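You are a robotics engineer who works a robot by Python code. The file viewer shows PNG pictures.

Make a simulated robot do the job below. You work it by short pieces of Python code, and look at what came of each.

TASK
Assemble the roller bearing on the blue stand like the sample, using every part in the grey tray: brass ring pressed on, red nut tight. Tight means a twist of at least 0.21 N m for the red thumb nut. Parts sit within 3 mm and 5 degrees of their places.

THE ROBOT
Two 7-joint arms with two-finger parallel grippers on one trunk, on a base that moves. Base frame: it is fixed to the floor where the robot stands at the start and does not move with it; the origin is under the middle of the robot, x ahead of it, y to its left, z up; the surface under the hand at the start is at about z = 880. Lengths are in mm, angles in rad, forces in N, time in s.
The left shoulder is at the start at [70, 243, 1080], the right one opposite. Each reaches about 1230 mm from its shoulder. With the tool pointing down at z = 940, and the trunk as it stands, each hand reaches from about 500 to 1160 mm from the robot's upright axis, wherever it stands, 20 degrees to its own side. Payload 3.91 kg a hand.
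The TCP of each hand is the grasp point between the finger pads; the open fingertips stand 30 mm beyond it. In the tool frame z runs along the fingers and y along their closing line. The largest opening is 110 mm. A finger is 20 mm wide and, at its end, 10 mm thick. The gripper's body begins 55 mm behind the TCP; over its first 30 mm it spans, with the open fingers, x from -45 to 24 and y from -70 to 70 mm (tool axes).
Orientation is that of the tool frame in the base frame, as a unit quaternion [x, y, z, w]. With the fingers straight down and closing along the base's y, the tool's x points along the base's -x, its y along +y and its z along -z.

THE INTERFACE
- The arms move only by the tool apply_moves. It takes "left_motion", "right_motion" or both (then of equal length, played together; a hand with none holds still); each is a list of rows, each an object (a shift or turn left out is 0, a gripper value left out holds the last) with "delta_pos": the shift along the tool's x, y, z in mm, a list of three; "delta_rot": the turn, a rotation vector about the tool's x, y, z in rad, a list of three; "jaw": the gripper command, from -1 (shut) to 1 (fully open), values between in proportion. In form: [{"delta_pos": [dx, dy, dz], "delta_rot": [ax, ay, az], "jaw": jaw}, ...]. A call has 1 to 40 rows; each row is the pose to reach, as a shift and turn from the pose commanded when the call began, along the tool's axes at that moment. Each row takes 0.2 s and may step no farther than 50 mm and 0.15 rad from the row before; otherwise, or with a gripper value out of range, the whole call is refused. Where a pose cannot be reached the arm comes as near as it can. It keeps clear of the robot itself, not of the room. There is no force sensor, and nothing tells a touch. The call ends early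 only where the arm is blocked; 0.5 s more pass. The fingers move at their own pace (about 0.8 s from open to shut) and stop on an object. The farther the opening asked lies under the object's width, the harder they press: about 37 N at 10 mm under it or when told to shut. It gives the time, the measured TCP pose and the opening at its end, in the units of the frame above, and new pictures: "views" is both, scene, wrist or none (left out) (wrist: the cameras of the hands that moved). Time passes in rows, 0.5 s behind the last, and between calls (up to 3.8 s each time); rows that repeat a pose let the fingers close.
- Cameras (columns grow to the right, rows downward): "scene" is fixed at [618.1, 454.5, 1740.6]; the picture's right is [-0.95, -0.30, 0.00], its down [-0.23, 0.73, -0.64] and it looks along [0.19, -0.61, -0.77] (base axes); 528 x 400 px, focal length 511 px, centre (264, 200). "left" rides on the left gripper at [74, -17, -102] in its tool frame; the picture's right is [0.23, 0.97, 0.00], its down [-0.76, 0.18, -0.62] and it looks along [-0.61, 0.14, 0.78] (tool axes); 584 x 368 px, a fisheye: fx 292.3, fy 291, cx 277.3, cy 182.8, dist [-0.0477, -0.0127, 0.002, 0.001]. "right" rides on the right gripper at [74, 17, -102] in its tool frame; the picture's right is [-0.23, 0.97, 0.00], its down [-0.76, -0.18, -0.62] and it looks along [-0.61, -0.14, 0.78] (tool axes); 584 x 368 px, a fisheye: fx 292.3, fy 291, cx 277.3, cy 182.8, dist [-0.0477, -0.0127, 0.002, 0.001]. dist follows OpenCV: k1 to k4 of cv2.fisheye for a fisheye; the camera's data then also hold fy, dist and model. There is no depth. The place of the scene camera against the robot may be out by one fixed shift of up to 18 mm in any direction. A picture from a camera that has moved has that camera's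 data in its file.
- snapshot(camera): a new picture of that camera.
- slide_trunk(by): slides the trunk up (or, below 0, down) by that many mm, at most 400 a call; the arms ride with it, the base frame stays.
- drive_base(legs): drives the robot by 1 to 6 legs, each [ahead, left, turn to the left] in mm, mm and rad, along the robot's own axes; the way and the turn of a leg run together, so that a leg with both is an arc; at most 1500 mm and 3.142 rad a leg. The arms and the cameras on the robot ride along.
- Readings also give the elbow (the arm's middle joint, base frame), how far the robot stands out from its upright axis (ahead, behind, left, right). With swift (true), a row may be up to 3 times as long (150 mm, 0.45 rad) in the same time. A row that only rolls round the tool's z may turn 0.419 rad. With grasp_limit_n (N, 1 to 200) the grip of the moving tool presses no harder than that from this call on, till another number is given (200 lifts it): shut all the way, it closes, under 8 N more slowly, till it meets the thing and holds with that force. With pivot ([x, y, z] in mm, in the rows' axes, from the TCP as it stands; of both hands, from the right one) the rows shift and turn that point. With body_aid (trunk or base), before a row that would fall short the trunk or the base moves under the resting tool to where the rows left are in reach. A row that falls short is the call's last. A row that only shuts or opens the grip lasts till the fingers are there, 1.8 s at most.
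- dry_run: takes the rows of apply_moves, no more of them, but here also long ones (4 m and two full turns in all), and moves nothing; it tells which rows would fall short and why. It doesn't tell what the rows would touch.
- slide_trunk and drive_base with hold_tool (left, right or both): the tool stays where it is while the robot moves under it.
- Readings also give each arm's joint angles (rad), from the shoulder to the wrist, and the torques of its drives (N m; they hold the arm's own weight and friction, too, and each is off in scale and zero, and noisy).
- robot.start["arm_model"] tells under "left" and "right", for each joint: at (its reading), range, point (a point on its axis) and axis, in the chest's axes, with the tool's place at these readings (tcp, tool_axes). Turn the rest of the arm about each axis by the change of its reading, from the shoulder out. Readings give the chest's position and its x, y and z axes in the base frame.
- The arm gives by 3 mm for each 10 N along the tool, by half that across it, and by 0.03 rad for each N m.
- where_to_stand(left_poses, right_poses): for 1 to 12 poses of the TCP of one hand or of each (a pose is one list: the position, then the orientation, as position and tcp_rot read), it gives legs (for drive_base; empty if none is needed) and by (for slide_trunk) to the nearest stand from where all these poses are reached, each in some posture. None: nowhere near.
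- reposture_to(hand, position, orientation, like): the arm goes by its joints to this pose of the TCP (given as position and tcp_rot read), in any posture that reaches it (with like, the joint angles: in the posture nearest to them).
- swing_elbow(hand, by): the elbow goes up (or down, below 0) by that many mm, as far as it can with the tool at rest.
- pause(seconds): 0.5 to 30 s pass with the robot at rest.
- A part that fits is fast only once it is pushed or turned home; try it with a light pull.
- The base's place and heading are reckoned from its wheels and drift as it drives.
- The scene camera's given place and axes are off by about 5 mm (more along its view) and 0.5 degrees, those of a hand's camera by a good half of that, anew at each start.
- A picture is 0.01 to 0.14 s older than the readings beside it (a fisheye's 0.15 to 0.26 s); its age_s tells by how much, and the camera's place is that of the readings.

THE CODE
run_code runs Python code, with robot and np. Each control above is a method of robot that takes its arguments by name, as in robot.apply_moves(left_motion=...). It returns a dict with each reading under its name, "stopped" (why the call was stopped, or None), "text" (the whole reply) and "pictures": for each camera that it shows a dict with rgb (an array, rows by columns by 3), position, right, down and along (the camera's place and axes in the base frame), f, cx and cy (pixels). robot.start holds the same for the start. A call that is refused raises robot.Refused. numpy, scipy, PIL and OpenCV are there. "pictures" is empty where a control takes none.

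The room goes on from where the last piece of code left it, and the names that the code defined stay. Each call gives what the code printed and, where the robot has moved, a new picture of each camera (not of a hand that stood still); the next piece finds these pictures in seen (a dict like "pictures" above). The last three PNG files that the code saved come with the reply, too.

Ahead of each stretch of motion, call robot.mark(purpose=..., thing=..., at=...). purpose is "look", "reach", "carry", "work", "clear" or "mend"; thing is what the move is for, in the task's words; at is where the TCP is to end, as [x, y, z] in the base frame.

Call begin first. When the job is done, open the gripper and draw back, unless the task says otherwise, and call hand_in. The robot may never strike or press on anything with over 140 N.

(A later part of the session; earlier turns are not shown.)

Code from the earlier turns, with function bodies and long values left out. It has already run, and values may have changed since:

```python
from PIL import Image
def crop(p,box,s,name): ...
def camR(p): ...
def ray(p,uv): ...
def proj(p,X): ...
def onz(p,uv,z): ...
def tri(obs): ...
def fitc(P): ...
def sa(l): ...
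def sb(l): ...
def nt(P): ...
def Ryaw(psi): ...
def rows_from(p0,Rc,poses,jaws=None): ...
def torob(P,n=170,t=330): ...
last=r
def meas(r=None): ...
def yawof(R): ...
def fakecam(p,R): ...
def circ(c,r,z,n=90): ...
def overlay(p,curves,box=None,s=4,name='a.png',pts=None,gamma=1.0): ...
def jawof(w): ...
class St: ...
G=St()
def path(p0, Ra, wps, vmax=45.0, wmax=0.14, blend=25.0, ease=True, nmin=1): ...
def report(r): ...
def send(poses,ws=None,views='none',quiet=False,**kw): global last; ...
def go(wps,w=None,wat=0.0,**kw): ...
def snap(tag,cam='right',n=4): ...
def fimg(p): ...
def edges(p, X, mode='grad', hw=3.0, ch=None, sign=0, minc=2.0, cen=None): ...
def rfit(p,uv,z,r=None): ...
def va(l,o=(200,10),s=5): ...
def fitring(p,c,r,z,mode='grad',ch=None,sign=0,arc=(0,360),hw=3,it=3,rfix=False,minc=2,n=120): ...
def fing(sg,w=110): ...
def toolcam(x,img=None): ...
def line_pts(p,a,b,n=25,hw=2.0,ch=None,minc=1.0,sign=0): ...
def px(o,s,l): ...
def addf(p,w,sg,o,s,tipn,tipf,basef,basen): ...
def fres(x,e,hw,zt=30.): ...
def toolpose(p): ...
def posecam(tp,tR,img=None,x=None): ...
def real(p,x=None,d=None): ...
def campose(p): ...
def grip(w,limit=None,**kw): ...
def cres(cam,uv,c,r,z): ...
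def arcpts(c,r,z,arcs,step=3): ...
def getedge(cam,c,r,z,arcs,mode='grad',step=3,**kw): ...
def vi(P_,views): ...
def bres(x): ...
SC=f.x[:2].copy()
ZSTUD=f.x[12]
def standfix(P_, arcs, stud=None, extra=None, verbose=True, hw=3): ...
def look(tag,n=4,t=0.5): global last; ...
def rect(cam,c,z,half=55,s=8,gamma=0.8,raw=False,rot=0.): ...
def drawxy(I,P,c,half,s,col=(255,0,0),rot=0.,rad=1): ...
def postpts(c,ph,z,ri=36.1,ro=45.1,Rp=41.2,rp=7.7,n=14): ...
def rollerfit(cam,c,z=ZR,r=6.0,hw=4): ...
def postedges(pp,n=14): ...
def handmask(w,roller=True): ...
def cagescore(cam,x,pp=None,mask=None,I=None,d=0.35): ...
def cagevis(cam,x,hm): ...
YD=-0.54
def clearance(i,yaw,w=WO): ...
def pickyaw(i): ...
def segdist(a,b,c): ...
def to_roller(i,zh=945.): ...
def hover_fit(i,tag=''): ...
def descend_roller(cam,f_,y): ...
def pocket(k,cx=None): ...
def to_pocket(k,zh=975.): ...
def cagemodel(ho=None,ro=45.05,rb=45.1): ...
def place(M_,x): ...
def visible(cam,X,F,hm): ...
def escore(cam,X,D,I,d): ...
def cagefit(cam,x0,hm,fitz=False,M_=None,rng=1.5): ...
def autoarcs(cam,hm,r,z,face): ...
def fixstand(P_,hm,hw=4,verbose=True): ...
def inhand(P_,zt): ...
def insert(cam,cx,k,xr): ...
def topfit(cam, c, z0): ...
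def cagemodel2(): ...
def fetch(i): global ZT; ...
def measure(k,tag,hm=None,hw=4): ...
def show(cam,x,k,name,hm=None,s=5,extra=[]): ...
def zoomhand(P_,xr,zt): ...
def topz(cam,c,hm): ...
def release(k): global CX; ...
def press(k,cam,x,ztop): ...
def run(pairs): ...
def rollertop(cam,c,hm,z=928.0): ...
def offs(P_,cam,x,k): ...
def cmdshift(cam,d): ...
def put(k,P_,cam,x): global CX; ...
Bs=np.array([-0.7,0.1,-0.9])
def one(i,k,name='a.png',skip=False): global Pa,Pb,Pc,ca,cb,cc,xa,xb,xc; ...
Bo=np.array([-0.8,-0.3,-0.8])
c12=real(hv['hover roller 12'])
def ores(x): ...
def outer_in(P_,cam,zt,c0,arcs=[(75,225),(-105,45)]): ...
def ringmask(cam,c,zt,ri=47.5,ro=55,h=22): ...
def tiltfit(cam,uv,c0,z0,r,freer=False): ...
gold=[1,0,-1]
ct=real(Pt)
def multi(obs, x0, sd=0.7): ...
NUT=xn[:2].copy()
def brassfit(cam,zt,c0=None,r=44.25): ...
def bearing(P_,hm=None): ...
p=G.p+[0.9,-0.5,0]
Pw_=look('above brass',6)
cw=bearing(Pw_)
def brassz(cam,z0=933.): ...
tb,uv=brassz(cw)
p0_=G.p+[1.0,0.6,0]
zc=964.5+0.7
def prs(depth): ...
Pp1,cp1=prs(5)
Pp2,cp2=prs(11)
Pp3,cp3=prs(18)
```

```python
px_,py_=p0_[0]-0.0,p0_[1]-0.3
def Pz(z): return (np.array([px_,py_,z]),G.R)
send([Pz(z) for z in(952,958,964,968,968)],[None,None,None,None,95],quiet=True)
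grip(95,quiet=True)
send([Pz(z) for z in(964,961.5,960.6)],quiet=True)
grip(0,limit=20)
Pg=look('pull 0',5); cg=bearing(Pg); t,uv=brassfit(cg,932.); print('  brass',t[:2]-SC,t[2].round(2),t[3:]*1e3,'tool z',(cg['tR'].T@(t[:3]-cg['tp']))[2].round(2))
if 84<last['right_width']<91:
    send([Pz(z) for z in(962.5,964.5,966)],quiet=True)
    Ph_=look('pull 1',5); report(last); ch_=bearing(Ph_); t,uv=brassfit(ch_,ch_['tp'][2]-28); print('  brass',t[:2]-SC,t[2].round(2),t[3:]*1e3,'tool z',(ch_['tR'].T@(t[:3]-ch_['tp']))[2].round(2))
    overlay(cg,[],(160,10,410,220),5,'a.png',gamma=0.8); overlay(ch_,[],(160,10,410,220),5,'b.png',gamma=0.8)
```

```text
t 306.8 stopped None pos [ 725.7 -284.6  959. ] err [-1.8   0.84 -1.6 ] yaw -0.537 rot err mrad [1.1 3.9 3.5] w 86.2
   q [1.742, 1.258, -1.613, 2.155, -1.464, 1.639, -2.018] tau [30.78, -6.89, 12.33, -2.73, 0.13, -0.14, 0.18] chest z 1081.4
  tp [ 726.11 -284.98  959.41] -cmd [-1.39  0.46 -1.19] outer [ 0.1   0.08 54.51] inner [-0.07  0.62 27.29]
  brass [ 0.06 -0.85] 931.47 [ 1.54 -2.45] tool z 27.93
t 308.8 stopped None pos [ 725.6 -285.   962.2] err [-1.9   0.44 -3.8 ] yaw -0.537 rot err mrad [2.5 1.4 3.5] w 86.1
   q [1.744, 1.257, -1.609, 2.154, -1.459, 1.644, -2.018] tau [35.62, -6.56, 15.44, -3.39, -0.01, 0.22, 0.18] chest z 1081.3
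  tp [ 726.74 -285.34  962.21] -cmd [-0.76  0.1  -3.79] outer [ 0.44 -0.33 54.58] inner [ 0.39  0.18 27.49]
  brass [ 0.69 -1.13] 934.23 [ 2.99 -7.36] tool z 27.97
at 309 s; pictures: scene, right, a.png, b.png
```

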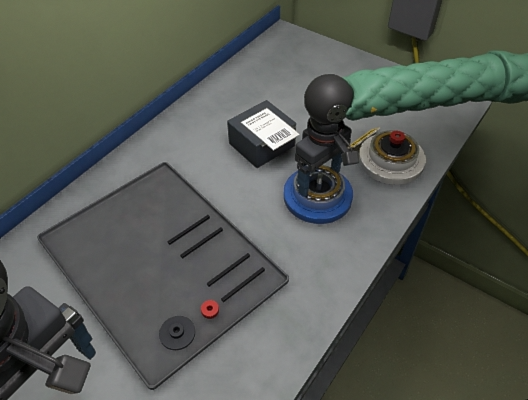

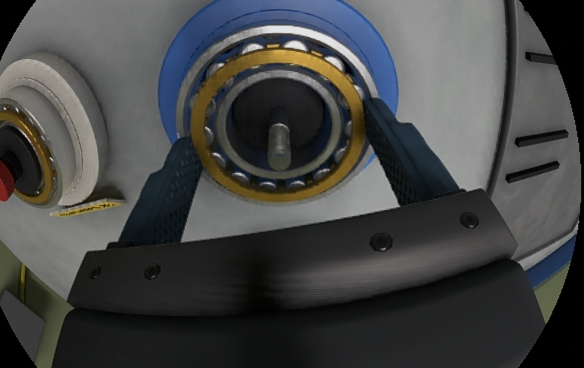

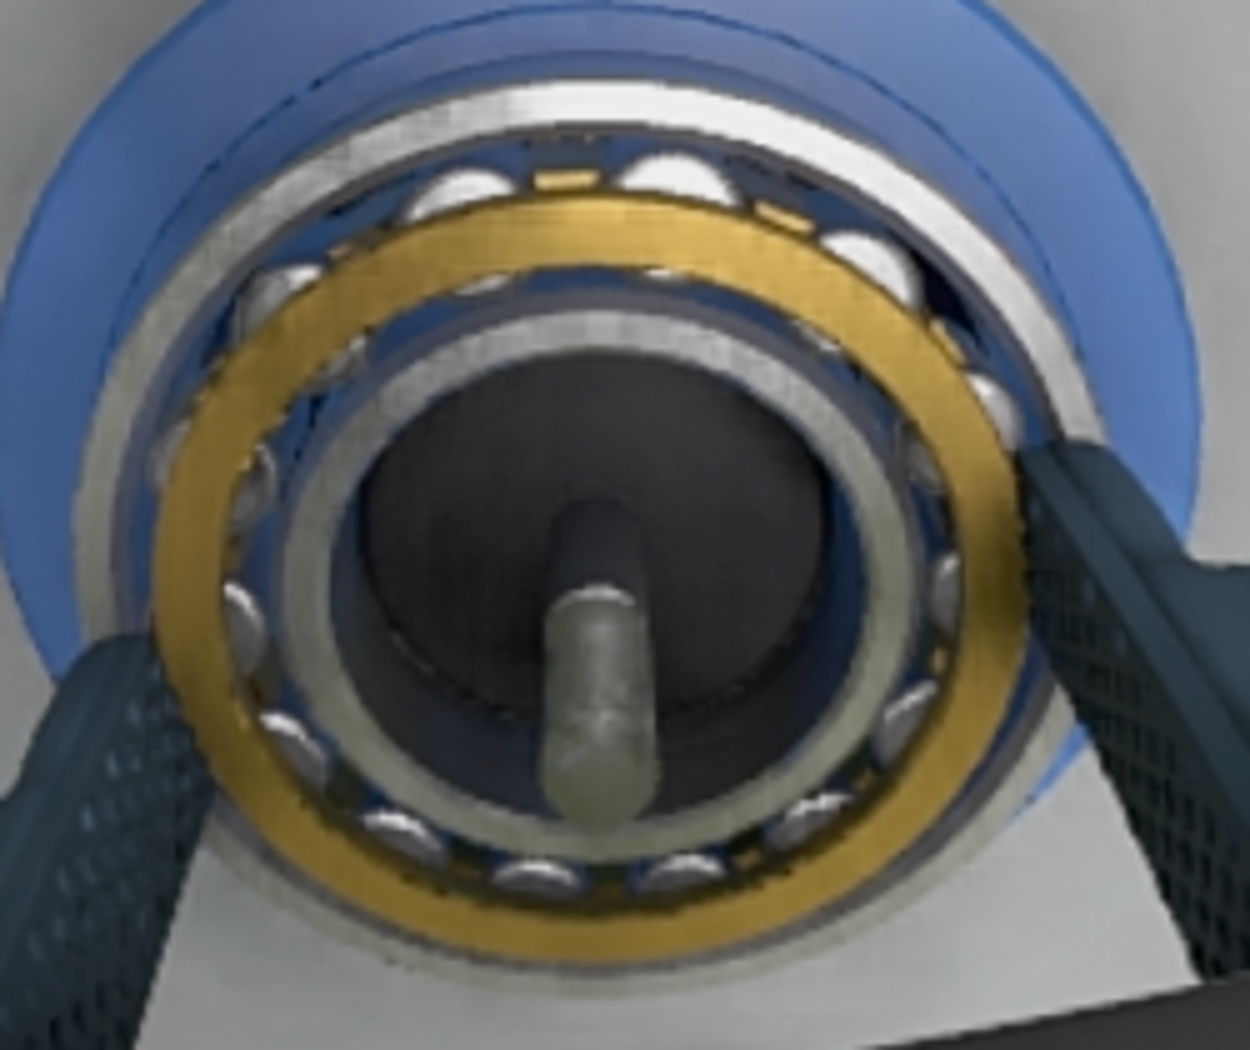

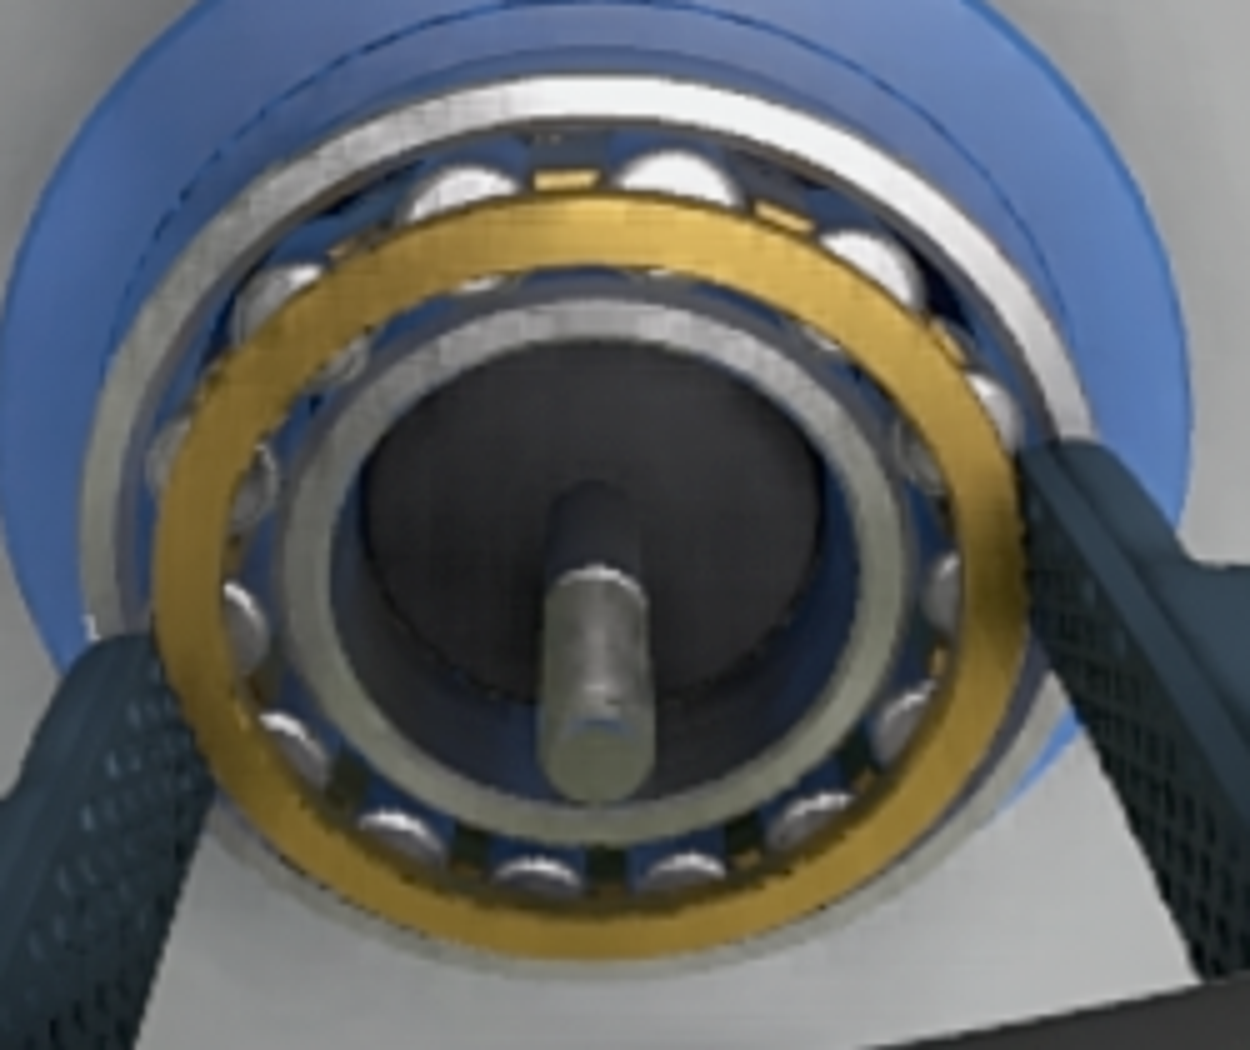

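```python
send([(np.array([px_-0.3,py_+0.6,z]),G.R) for z in(963,961,959.8)],quiet=True)
robot.mark(purpose='clear',thing='brass ring',at=[*map(float,SC),985.])
grip(97,quiet=True)
Pk=look('brass released',5); report(last); ck=bearing(Pk); t,uv=brassfit(ck,932.); print('  brass',t[:2]-SC,t[2].round(2),t[3:]*1e3)
o=(0,5)
disc12=va([(552,350),(600,190),(720,75),(830,55),(990,120),(1080,250),(1098,350),(1050,520),(850,646),(680,590)],o,6)
boss12=va([(645,380),(680,295),(760,262),(840,295),(877,390),(850,475),(770,517),(685,475)],o,6)
hole12=va([(698,388),(755,330),(810,390),(757,452)],o,6)
o=(380,5)
discT=va([(663,440),(700,250),(800,120),(900,98),(1060,190),(1153,440),(1080,700),(900,796),(740,710)],o,8)
bossT=va([(903,490),(930,395),(1000,352),(1075,400),(1103,500),(1075,610),(1010,645),(935,595)],o,8)
holeT=va([(960,495),(1003,432),(1048,495),(1005,565)],o,8)
xc_=multi([(c12,0,disc12),(ct,0,discT),(c12,1,boss12),(ct,1,bossT),(c12,2,hole12),(ct,2,holeT)],[890,100,32,888,13,902,5.7,902])
CAP=xc_[:2].copy()
```

```text
t 311.0 stopped None pos [ 726.8 -284.5  959.4] err [-0.4   0.34 -0.4 ] yaw -0.537 rot err mrad [0.5 1.9 3.5] w 97.0
   q [1.738, 1.257, -1.609, 2.154, -1.466, 1.639, -2.016] tau [30.2, -6.82, 12.23, -1.57, 0.26, 0.31, 0.16] chest z 1081.4
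  tp [ 727.25 -284.6   959.61] -cmd [ 0.05  0.24 -0.19] outer [ 0.47 -1.11 54.67] inner [ 0.19 -0.18 27.5 ]
  brass [ 0.17 -0.72] 931.98 [ 5.04 -3.03]
   [890.84 100.51  31.83 888.4   13.05 898.66   6.07 898.62] shifts [ 0.02 -0.02  0.3  -0.02  0.02 -0.3 ] med 0.39
at 311 s; pictures: scene, right
```

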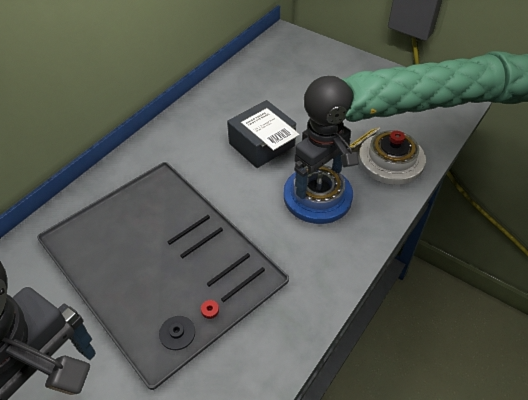

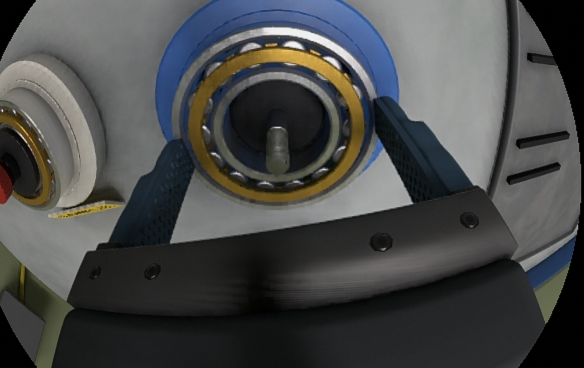

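```python
robot.mark(purpose='reach',thing='black cap',at=[*map(float,CAP),921.])
p=G.p.copy(); T=np.array([*CAP,938.]); d=(T-p)[:2]; d/=np.linalg.norm(d)
go([(np.array([*p[:2],1010.]),YD),(np.array([*(p[:2]+d*85),1005.]),YD),(np.array([*(T[:2]-d*20),965.])-Bo,YD),(T-Bo,YD)],w=40,wat=1.9,blend=12,quiet=True)
Pm=look('hover cap',6); cm=real(Pm); report(last)
fh=fitring(cm,CAP,6,898.6,sign=1,hw=8,n=40,minc=1.5); print(fh[0],cm['tp'])
overlay(cm,[circ(fh[0][0],fh[0][0][2],898.6,30),circ(fh[0][0],13,898.6,40),circ(fh[0][0],31.8,888.4)],(200,50,360,190),7,'a.png',gamma=0.6)
```

```text
t 315.6 stopped None pos [891.5 101.8 938.2] err [-0.14  0.99 -0.6 ] yaw -0.543 rot err mrad [ 5.8 -1.6 -2.9] w 40.0
   q [1.73, 0.475, -1.644, 1.965, -1.45, 1.51, -1.429] tau [50.78, -0.4, 14.55, -4.3, 0.47, 0.23, 0.13] chest z 1080.4
(array([891.55, 100.21,   6.29]), np.float64(0.12242834900521027), 40) [891.14 101.77 938.47]
at 316 s; pictures: scene, right, a.png
```

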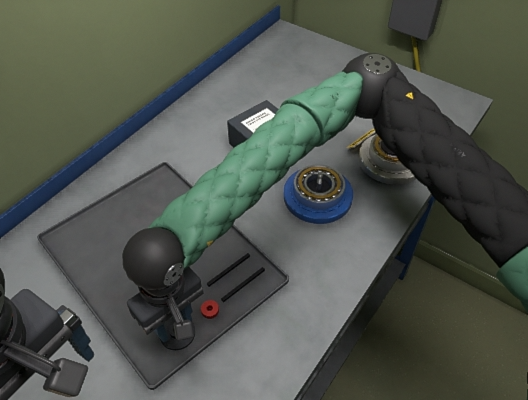

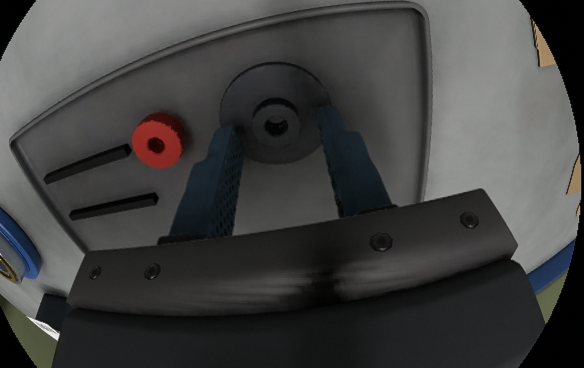

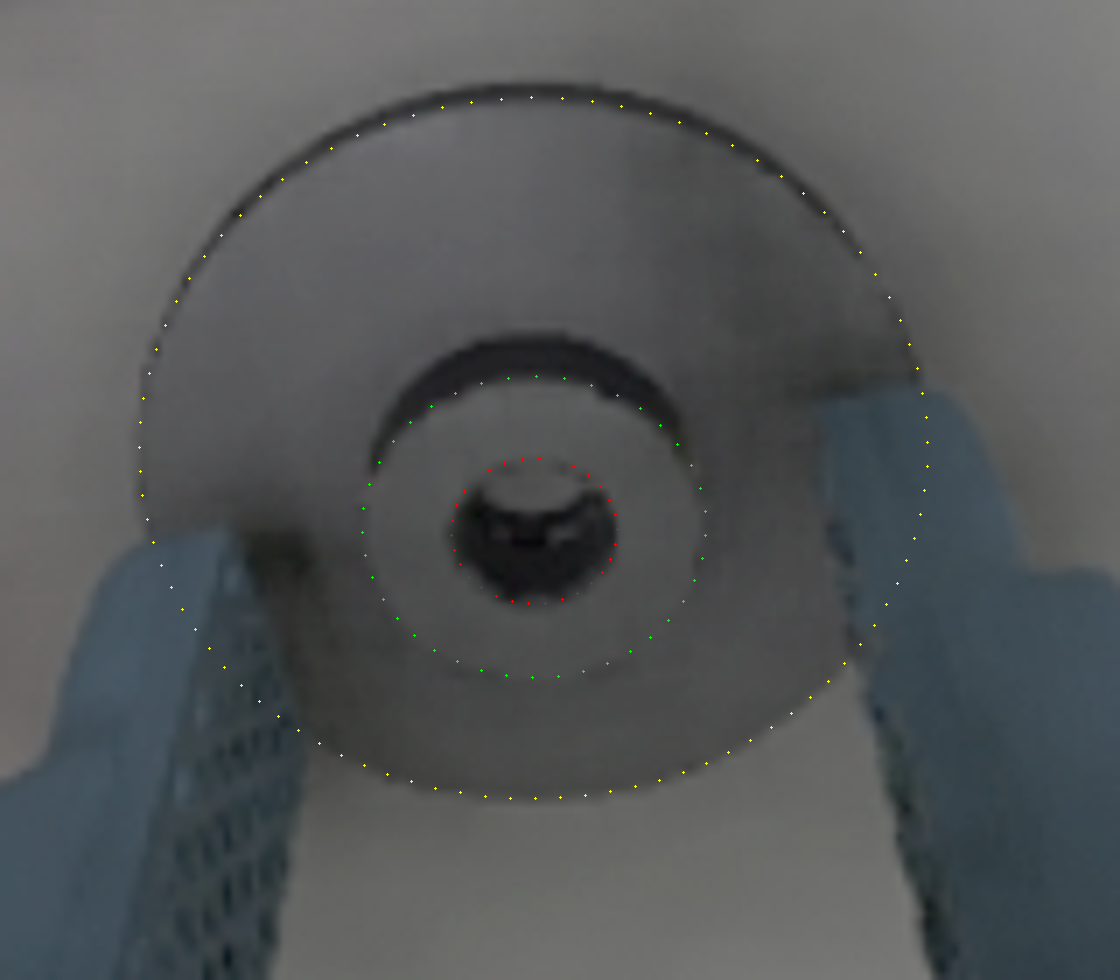

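```python
s_=cmdshift(cm,fh[0][0][:2]-cm['tp'][:2]); dz=921.2-cm['tp'][2]; p=G.p.copy()
send([(p+[s_[0],s_[1],dz*f_],G.R) for f_ in(.2,.5,.8,1)],quiet=True)
grip(0,limit=22)
Pn=snap('cap gripped',n=4); ZCAP=0.5*(last['right_position'][2]+real(Pn)['tp'][2])-888.4; print(ZCAP)
robot.mark(purpose='carry',thing='black cap',at=[*map(float,SC),965.])
p=G.p.copy(); T=np.array([*SC,1003.]); d=(T-p)[:2]; d/=np.linalg.norm(d)
go([(p+[0,0,45],YD),(np.array([*(SC-d*75),1022.])-Bs,YD),(np.array([*SC,1022.])-Bs,YD),(T-Bs,YD)],blend=10,quiet=True)
Pn=look('cap over stud',6); report(last)
def studfix(P_,stud=None,arcs=None):
    # camera against stand (c3, rim) and the outer ring's top
    return standfix(P_,arcs or dict(c3=[(80,220)],rim=[(55,75),(225,245)]),stud=stud,hw=4)
cn=standfix(Pn,dict(c3=[(80,220)]),hw=4); print(cn['tp'],real(Pn)['tp'])
overlay(cn,[circ(SC,59.25,904.8),circ(SC,54.2,928.7),circ(SC,44.25,932),circ(cn['tp'],31.83,cn['tp'][2]-ZCAP),circ(cn['tp'],6.2,cn['tp'][2]-ZCAP+10.2,24)],(180,0,390,200),6,'a.png',gamma=0.6)
```

```text
t 317.7 stopped None pos [889.6 100.  919.5] err [-2.52  0.45 -2.03] yaw -0.542 rot err mrad [ 4.9  2.8 -2.3] w 24.1
   q [1.71, 0.476, -1.658, 1.969, -1.473, 1.499, -1.428] tau [53.01, -1.51, 15.03, -2.05, 0.31, 0.18, 0.21] chest z 1080.4
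31.22118436478661
t 321.9 stopped None pos [ 728.2 -283.7 1000.5] err [ 0.85  1.17 -3.4 ] yaw -0.542 rot err mrad [ 4.4  0.9 -2.3] w 24.1
   q [1.84, 1.243, -1.628, 2.135, -1.395, 1.684, -2.012] tau [32.6, -10.95, 13.06, -4.35, 0.31, 0.34, 0.23] chest z 1076.1
  standfix [ 0.25  0.24  0.23  0.19 -0.1  -0.  ] n [45] med 0.06
[ 728.8  -284.19 1000.74] [ 728.56 -284.42 1000.52]
at 322 s; pictures: scene, right, a.png
```

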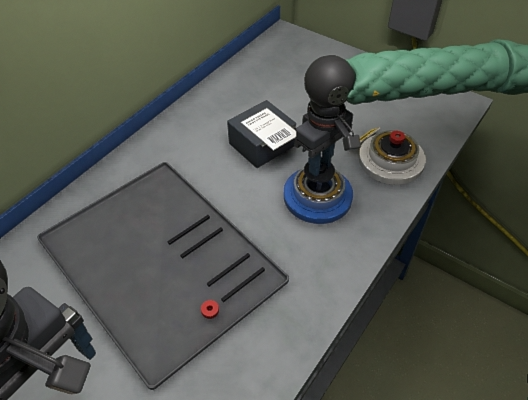

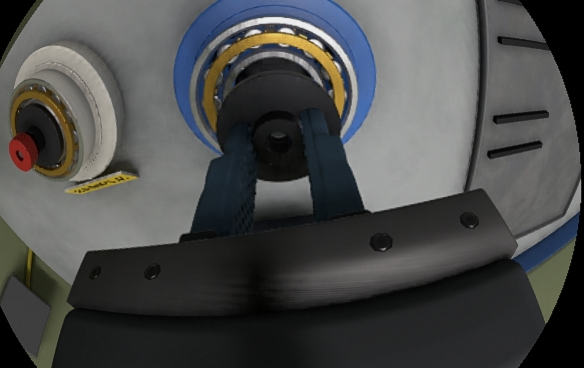

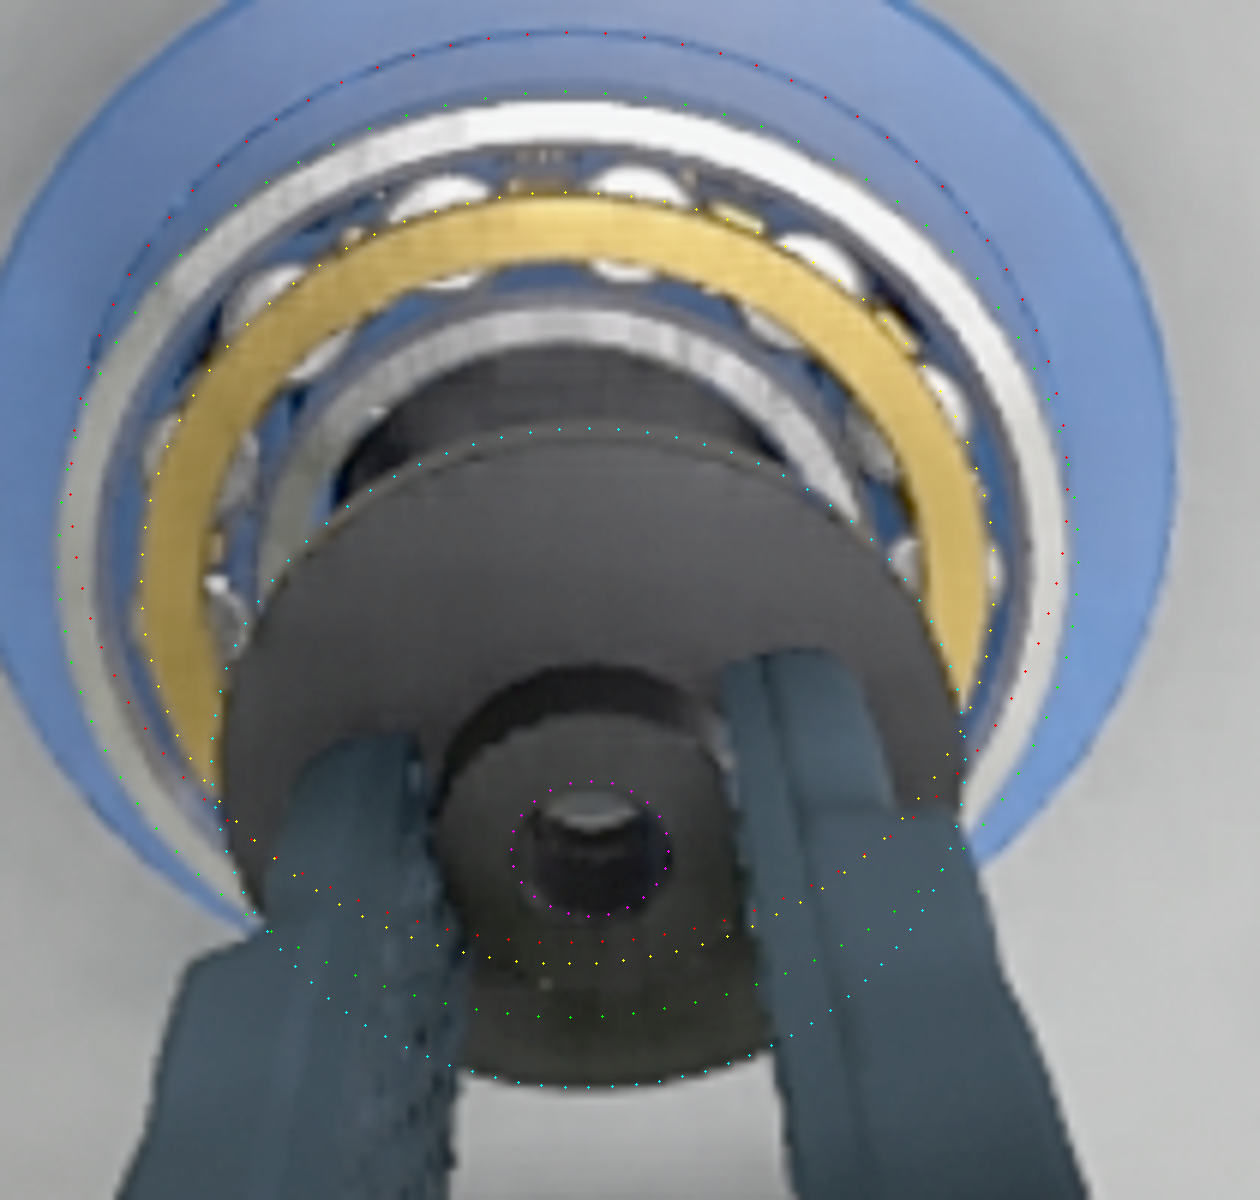

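```python
def capfit(cam):
    z=cam['tp'][2]-ZCAP; c0=cam['tp'][:2]
    uv=np.vstack([getedge(cam,c0,31.83,z,[(-48,-12),(78,100),(215,232)],sign=1,hw=3,step=2),getedge(cam,c0,31.83,z,[(125,175)],ch=[.5,.5,-1],sign=1,hw=3,step=2,minc=0.6)])
    f_=rfit(cam,uv,z); return f_,uv
fc_,uv=capfit(cn); print(fc_,cn['tp'])
s_=cmdshift(cn,SC-fc_[0][:2]); print(SC-fc_[0][:2],s_)
send([(G.p+[s_[0]*.6,s_[1]*.6,-0.5],G.R),(G.p+[s_[0],s_[1],-1.5],G.R)],quiet=True)
Pn=look('cap over stud2',5); cn=bearing(Pn); fc_,uv=capfit(cn); d=SC-fc_[0][:2]; print(fc_,d)
if np.linalg.norm(d)<1.6:
    s_=cmdshift(cn,d); p=G.p+[s_[0],s_[1],0]
    send([(p+[0,0,-z],G.R) for z in(0.5,2.5,5,8,10.5)],quiet=True)
    Pn2=look('cap started',5); report(last); cn2=bearing(Pn2); print(capfit(cn2)[0])
    overlay(cn2,[],(180,0,390,200),5,'a.png',gamma=0.6,pts=uv[::3])
```

```text
(array([ 729.59, -284.53,   31.62]), np.float64(0.15369574357345428), 62) [ 728.8  -284.19 1000.74]
[-2.94 -0.24] [-1.22  0.22]
  tp [ 726.3  -284.54 1000.23] -cmd [ 0.17  0.11 -2.17] outer [-0.   -0.94 54.34] inner [-0.78  0.36 26.81]
(array([ 726.97, -284.8 ,   31.74]), np.float64(0.14894796613615924), 52) [-0.31  0.03]
t 325.1 stopped None pos [ 723.9 -285.4  988.5] err [-2.23 -0.79 -3.4 ] yaw -0.540 rot err mrad [ 3.9 -1.1 -0.4] w 24.1
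   q [1.824, 1.253, -1.632, 2.147, -1.41, 1.672, -2.011] tau [32.61, -11.58, 13.63, -2.4, 0.43, 0.78, 0.28] chest z 1076.1
  tp [ 725.05 -284.53  989.55] -cmd [-1.08  0.08 -2.35] outer [-0.01 -0.91 54.27] inner [-0.3   0.18 27.21]
(array([ 725.81, -284.84,   31.76]), np.float64(0.11446546923290057), 53)
at 325 s; pictures: scene, right, a.png
```

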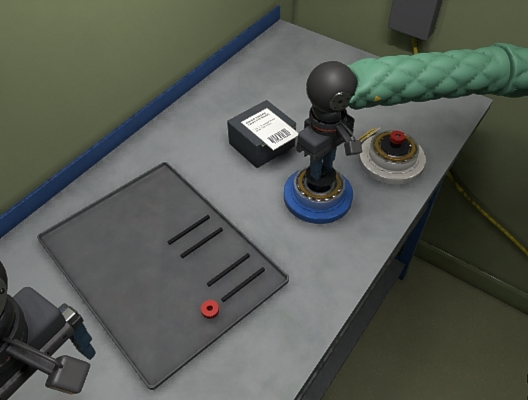

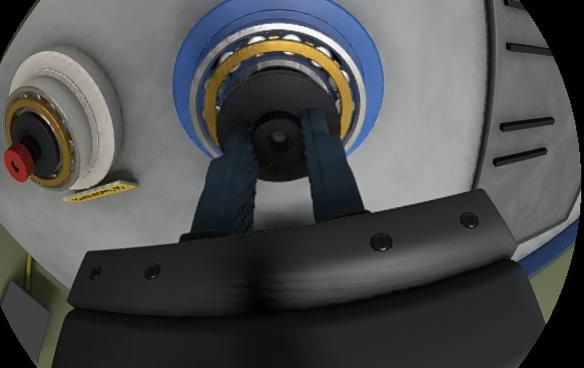

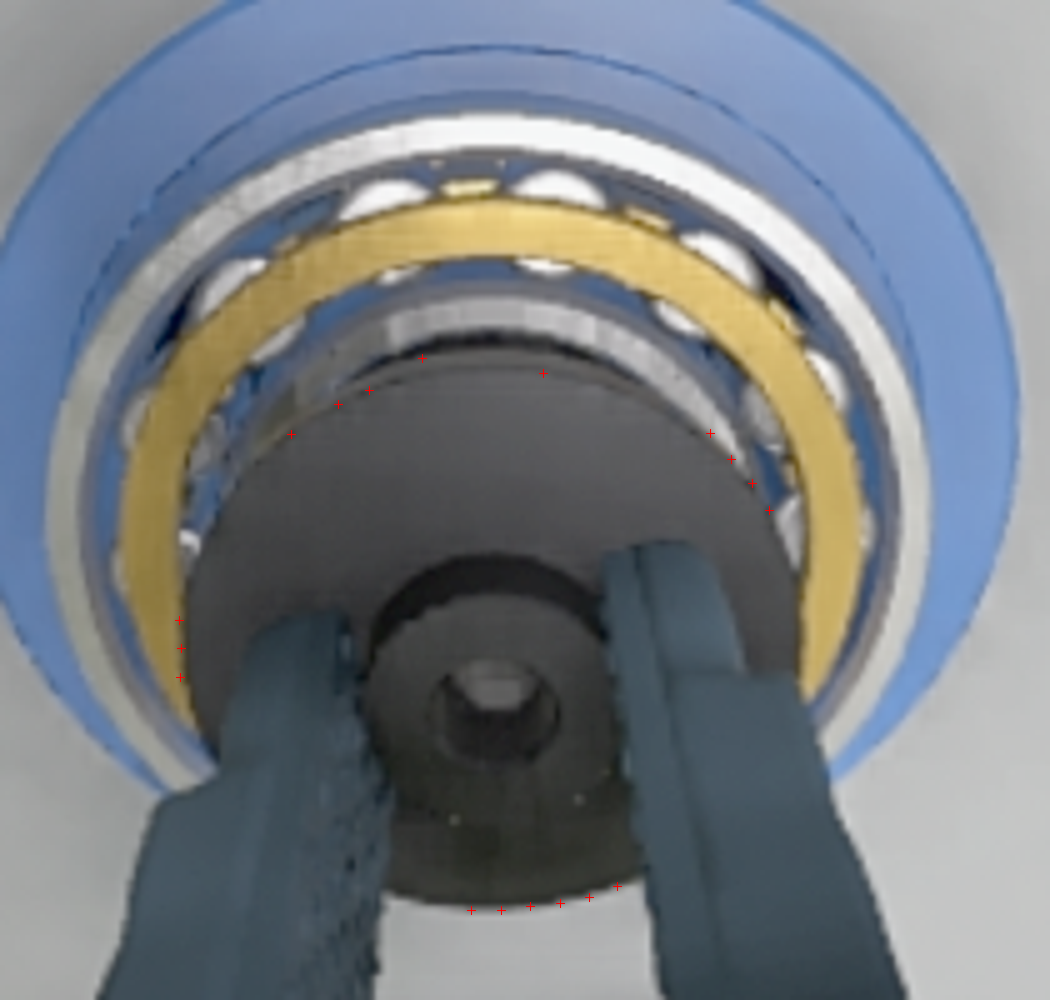

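```python
p=G.p+[0.7,0,0]
send([(p+[0,0,-z],G.R) for z in(4,10,16,22,26,28.5)],quiet=True)
Pn3=look('cap down',5); report(last); cn3=bearing(Pn3); print('cap bottom',cn3['tp'][2]-ZCAP-4)
overlay(cn3,[circ(SC,4,ZSTUD,24)],(170,10,400,220),5,'a.png',gamma=0.6)
```

```text
t 327.0 stopped None pos [ 726.1 -284.9  966. ] err [-0.73 -0.29  2.6 ] yaw -0.540 rot err mrad [ 1.9 -0.5 -0.4] w 24.1
   q [1.785, 1.255, -1.641, 2.152, -1.445, 1.641, -2.012] tau [28.44, -10.67, 9.99, -3.17, 0.04, -0.15, 0.3] chest z 1076.2
  tp [ 726.2  -284.32  965.85] -cmd [-0.62  0.29  2.45] outer [ 0.3  -1.03 54.53] inner [-726.65  284.77    0.  ]
cap bottom 930.6330432549408
at 327 s; pictures: scene, right, a.png
```

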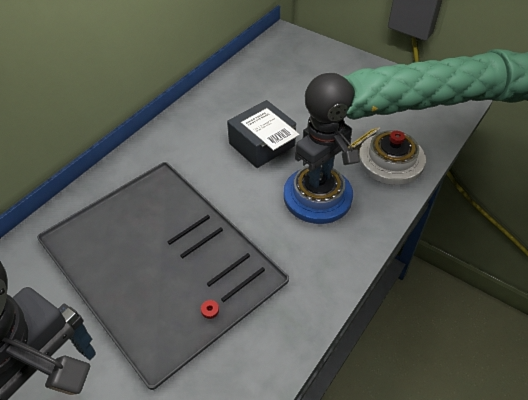

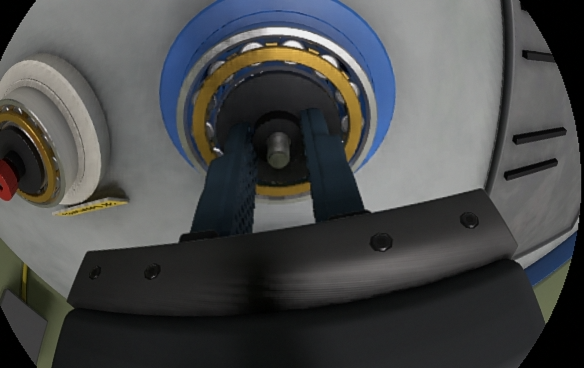

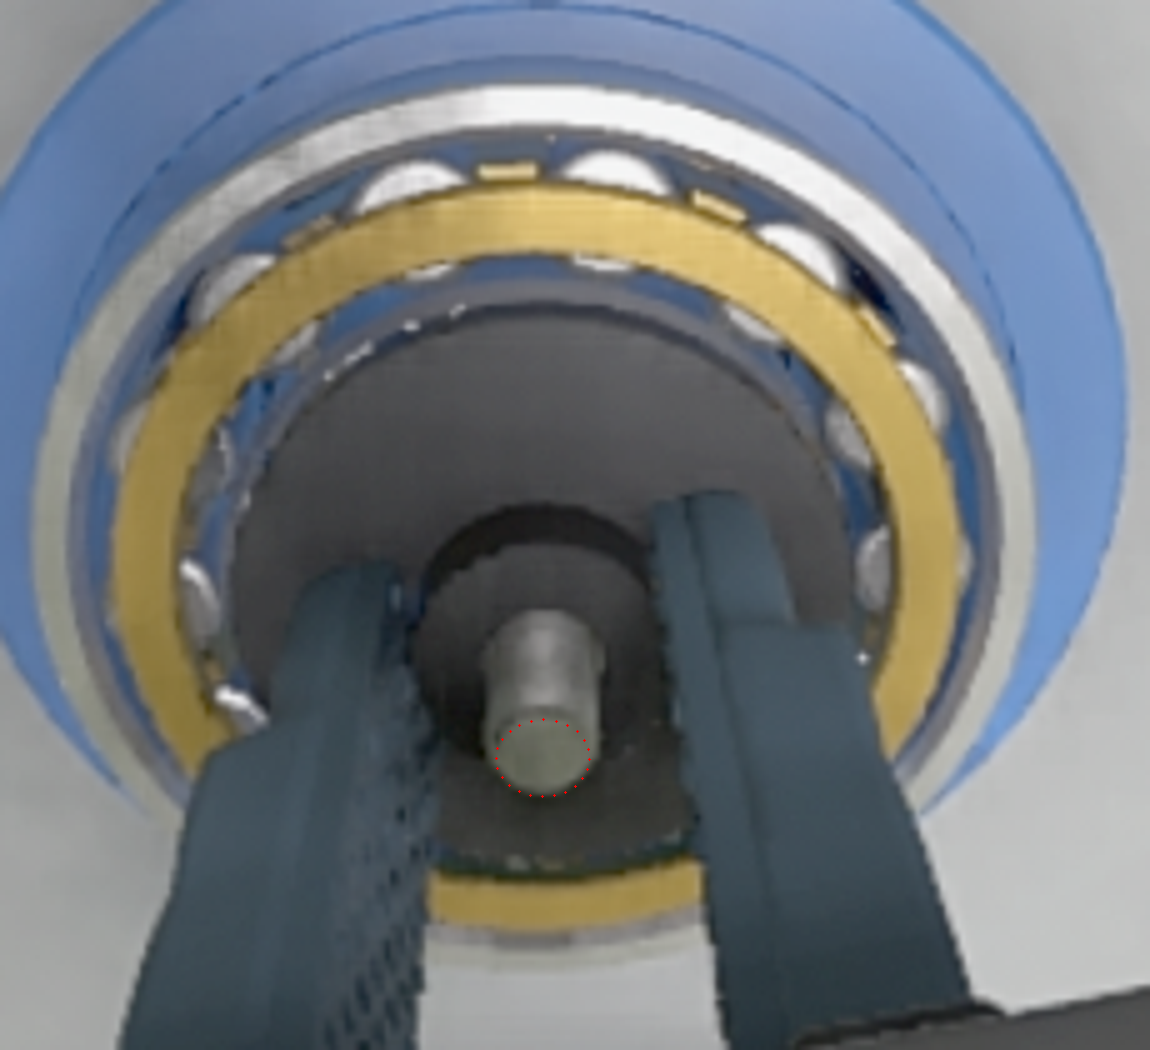

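```python
robot.mark(purpose='clear',thing='black cap',at=[*map(float,SC),1000.])
send([(G.p+[0,0,3],G.R)],[44],quiet=True); grip(44,quiet=True)
YN=0.33
robot.mark(purpose='reach',thing='red nut',at=[*map(float,NUT),917.])
p=G.p.copy(); T=np.array([*NUT,940.]); d=(T-p)[:2]; d/=np.linalg.norm(d)
go([(np.array([*p[:2],1008.]),YD),(np.array([*(p[:2]+d*70),1005.]),YD+0.18),(np.array([*(T[:2]-d*20),965.])-Bo,YN),(T-Bo,YN)],blend=12,quiet=True)
Pz1=look('hover nut',6); cz=real(Pz1); report(last)
red=[1,-.5,-.5]
def nutfit(cam,c0,z,r=16.16,far=None):
    a0=np.degrees(yawof(cam['tR'])); c0=np.array(c0[:2])
    for it in range(2):
        uv=np.vstack([getedge(cam,c0,r,z,[(a0-50,a0+50)],ch=red,sign=-1,hw=7 if it==0 else 2),getedge(cam,c0,r,z,[(a0+130,a0+230)],ch=[1,0,0],sign=-1,hw=7 if it==0 else 2)])
        f_=rfit(cam,uv,z); c0=f_[0][:2]
    return f_,uv
fn,uv=nutfit(cz,NUT,900.7); print(fn,cz['tp'])
overlay(cz,[circ(fn[0],16.16,900.7,40),circ(fn[0],16.16,884,40)],(190,50,370,200),6,'a.png',gamma=0.7)
```

```text
t 331.8 stopped None pos [847.4  44.7 939. ] err [-2.59 -0.09 -1.8 ] yaw 0.330 rot err mrad [-3.6 -2.6 -0.4] w 44.1
   q [1.703, 0.609, -1.606, 2.08, -1.468, 1.553, -2.314] tau [48.92, -0.65, 14.04, -2.46, 0.18, 0.17, 0.29] chest z 1077.8
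(array([849.68,  44.68,  15.98]), np.float64(0.07440608929339554), 68) [847.08  45.18 939.32]
at 332 s; pictures: scene, right, a.png
```

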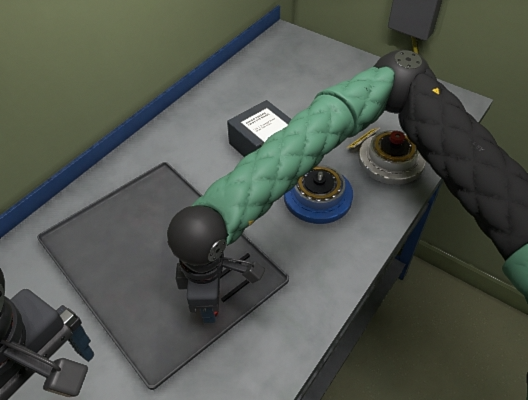

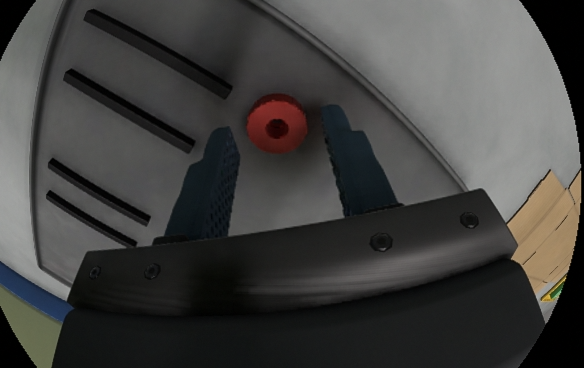

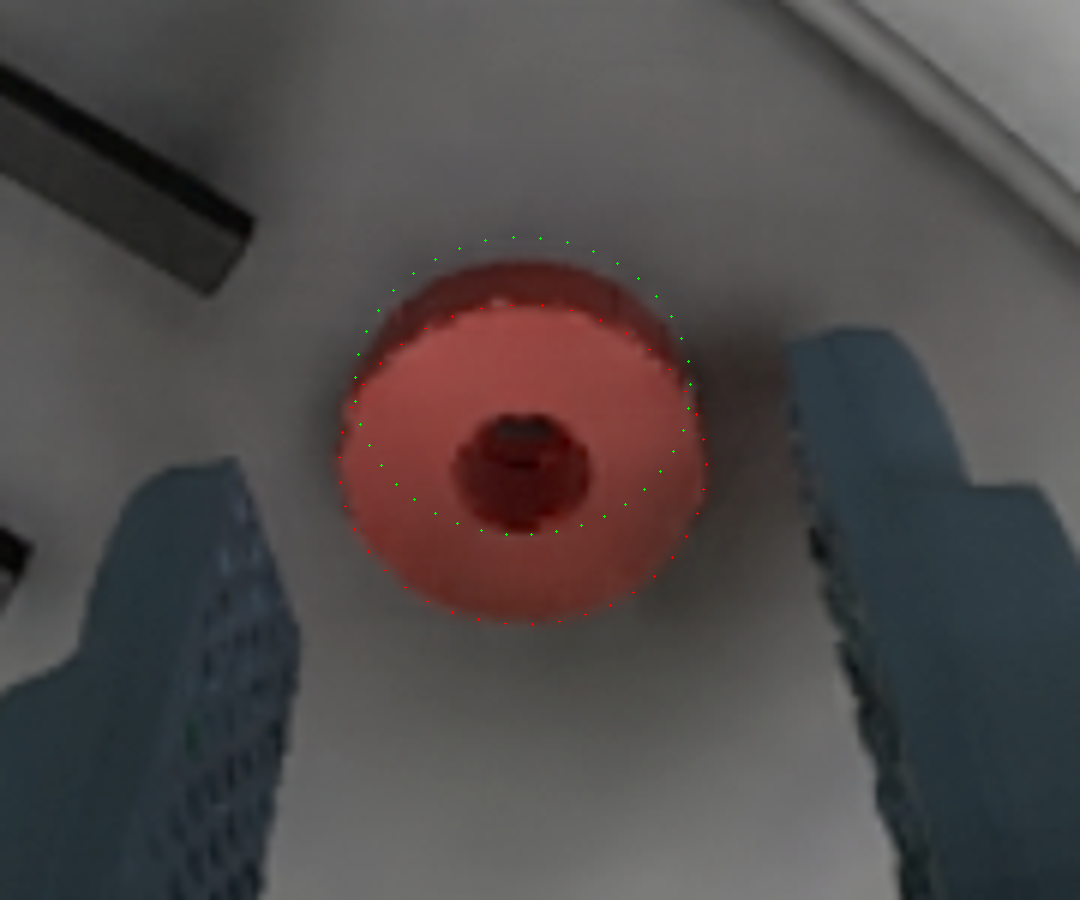

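```python
s_=cmdshift(cz,fn[0][:2]-cz['tp'][:2]); dz=919.5-cz['tp'][2]+0.4; p=G.p.copy(); print(s_)
send([(p+[s_[0],s_[1],dz*f_],G.R) for f_ in(.2,.5,.8,1)],quiet=True)
Pz2=look('at nut',5); cz2=real(Pz2); report(last)
fn,uv=nutfit(cz2,fn[0],900.7); tl=cz2['tR'].T@(np.r_[fn[0][:2],900.7]-cz2['tp']); print(fn,cz2['tp'],tl)
```

```text
[ 0.83 -0.26]
t 333.4 stopped None pos [848.   45.2 920.3] err [-2.82  0.67 -1.08] yaw 0.330 rot err mrad [-3.6 -2.6 -0.4] w 44.1
   q [1.684, 0.609, -1.627, 2.08, -1.499, 1.532, -2.314] tau [48.58, -1.64, 13.95, -1.8, 0.31, 0.41, 0.08] chest z 1082.0
(array([849.79,  45.47,  15.99]), np.float64(0.09511899108846311), 68) [848.39  45.   920.26] [-1.46  0.06 19.56]
at 333 s; pictures: scene, right
```

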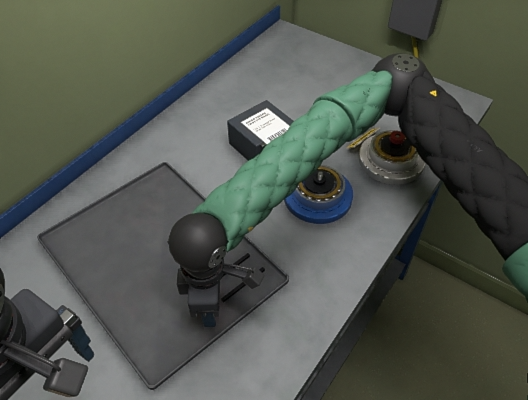

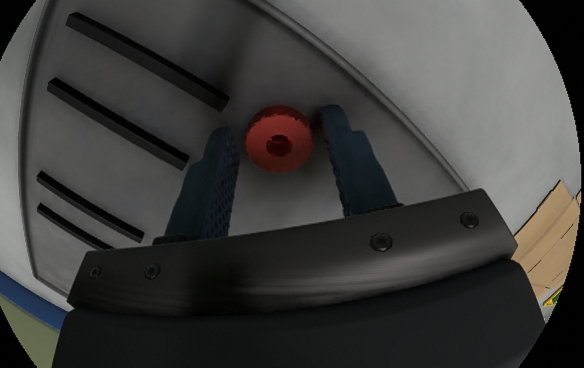

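```python
fw=np.array([np.cos(YN),np.sin(YN),0])
send([(G.p+1.1*fw,G.R)],quiet=True)
grip(0,limit=14)
Pz3=snap('nut gripped',n=4); cz3=real(Pz3); fn,uv=nutfit(cz3,fn[0],900.7); print(fn,cz3['tR'].T@(np.r_[fn[0][:2],900.7]-cz3['tp'])); ZN=0.5*(cz3['tp'][2]+cz2['tp'][2])-900.7; print(ZN)
robot.mark(purpose='carry',thing='red nut',at=[*map(float,SC),995.])
p=G.p.copy(); T=np.array([*SC,1003.]); d=(T-p)[:2]; d/=np.linalg.norm(d)
go([(p+[0,0,45],YN),(np.array([*(SC-d*60),1022.])-Bs,YN),(np.array([*SC,1022.])-Bs,YN),(T-Bs,YN)],blend=10,quiet=True)
Pz4=look('nut over stud',6); report(last)
def standcam(P_,w=32):
    cam=real(P_); a0=np.degrees(yawof(cam['tR']))+180
    return standfix(P_,dict(c3=[(a0-70,a0+70)]),hw=4,verbose=False)
cz4=standcam(Pz4); print(cz4['tp'],real(Pz4)['tp'],cz4['tp']-G.p)
fn,uv=nutfit(cz4,cz4['tp'],cz4['tp'][2]-ZN); print(fn,SC-fn[0][:2],cz4['tR'].T@(np.r_[fn[0][:2],cz4['tp'][2]-ZN]-cz4['tp']))
overlay(cz4,[circ(SC,59.25,904.8),circ(SC,44.25,932),circ(SC,13,944.8,30),circ(fn[0],16,cz4['tp'][2]-ZN,30)],(180,0,390,200),6,'a.png',gamma=0.7)
```

```text
t 335.5 stopped None pos [849.7  44.3 920.1] err [-2.16 -0.58 -1.28] yaw 0.330 rot err mrad [ 0.7 -3.9 -0.4] w 31.2
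   q [1.681, 0.609, -1.623, 2.077, -1.497, 1.532, -2.32] tau [47.41, -0.97, 12.3, -2.25, 0.25, 0.33, 0.11] chest z 1082.0
(array([849.68,  44.27,  16.04]), np.float64(0.08599228404520254), 68) [ 0.13 -0.11 20.25]
19.905949386876728
t 339.4 stopped None pos [ 726.1 -285.5 1004.2] err [-1.25 -0.63  0.3 ] yaw 0.336 rot err mrad [3.3 4.6 5.6] w 31.2
   q [1.787, 1.244, -1.567, 2.136, -1.403, 1.707, -2.885] tau [31.47, -9.59, 12.73, -3.3, 0.27, 0.27, 0.18] chest z 1078.2
[ 726.76 -285.07 1004.1 ] [ 726.85 -285.22 1004.2 ] [-0.6 -0.2  0.2]
(array([ 725.99, -285.11,   15.76]), np.float64(0.13956731753761353), 56) [0.66 0.34] [ 0.67  0.12 19.91]
at 339 s; pictures: scene, right, a.png
```

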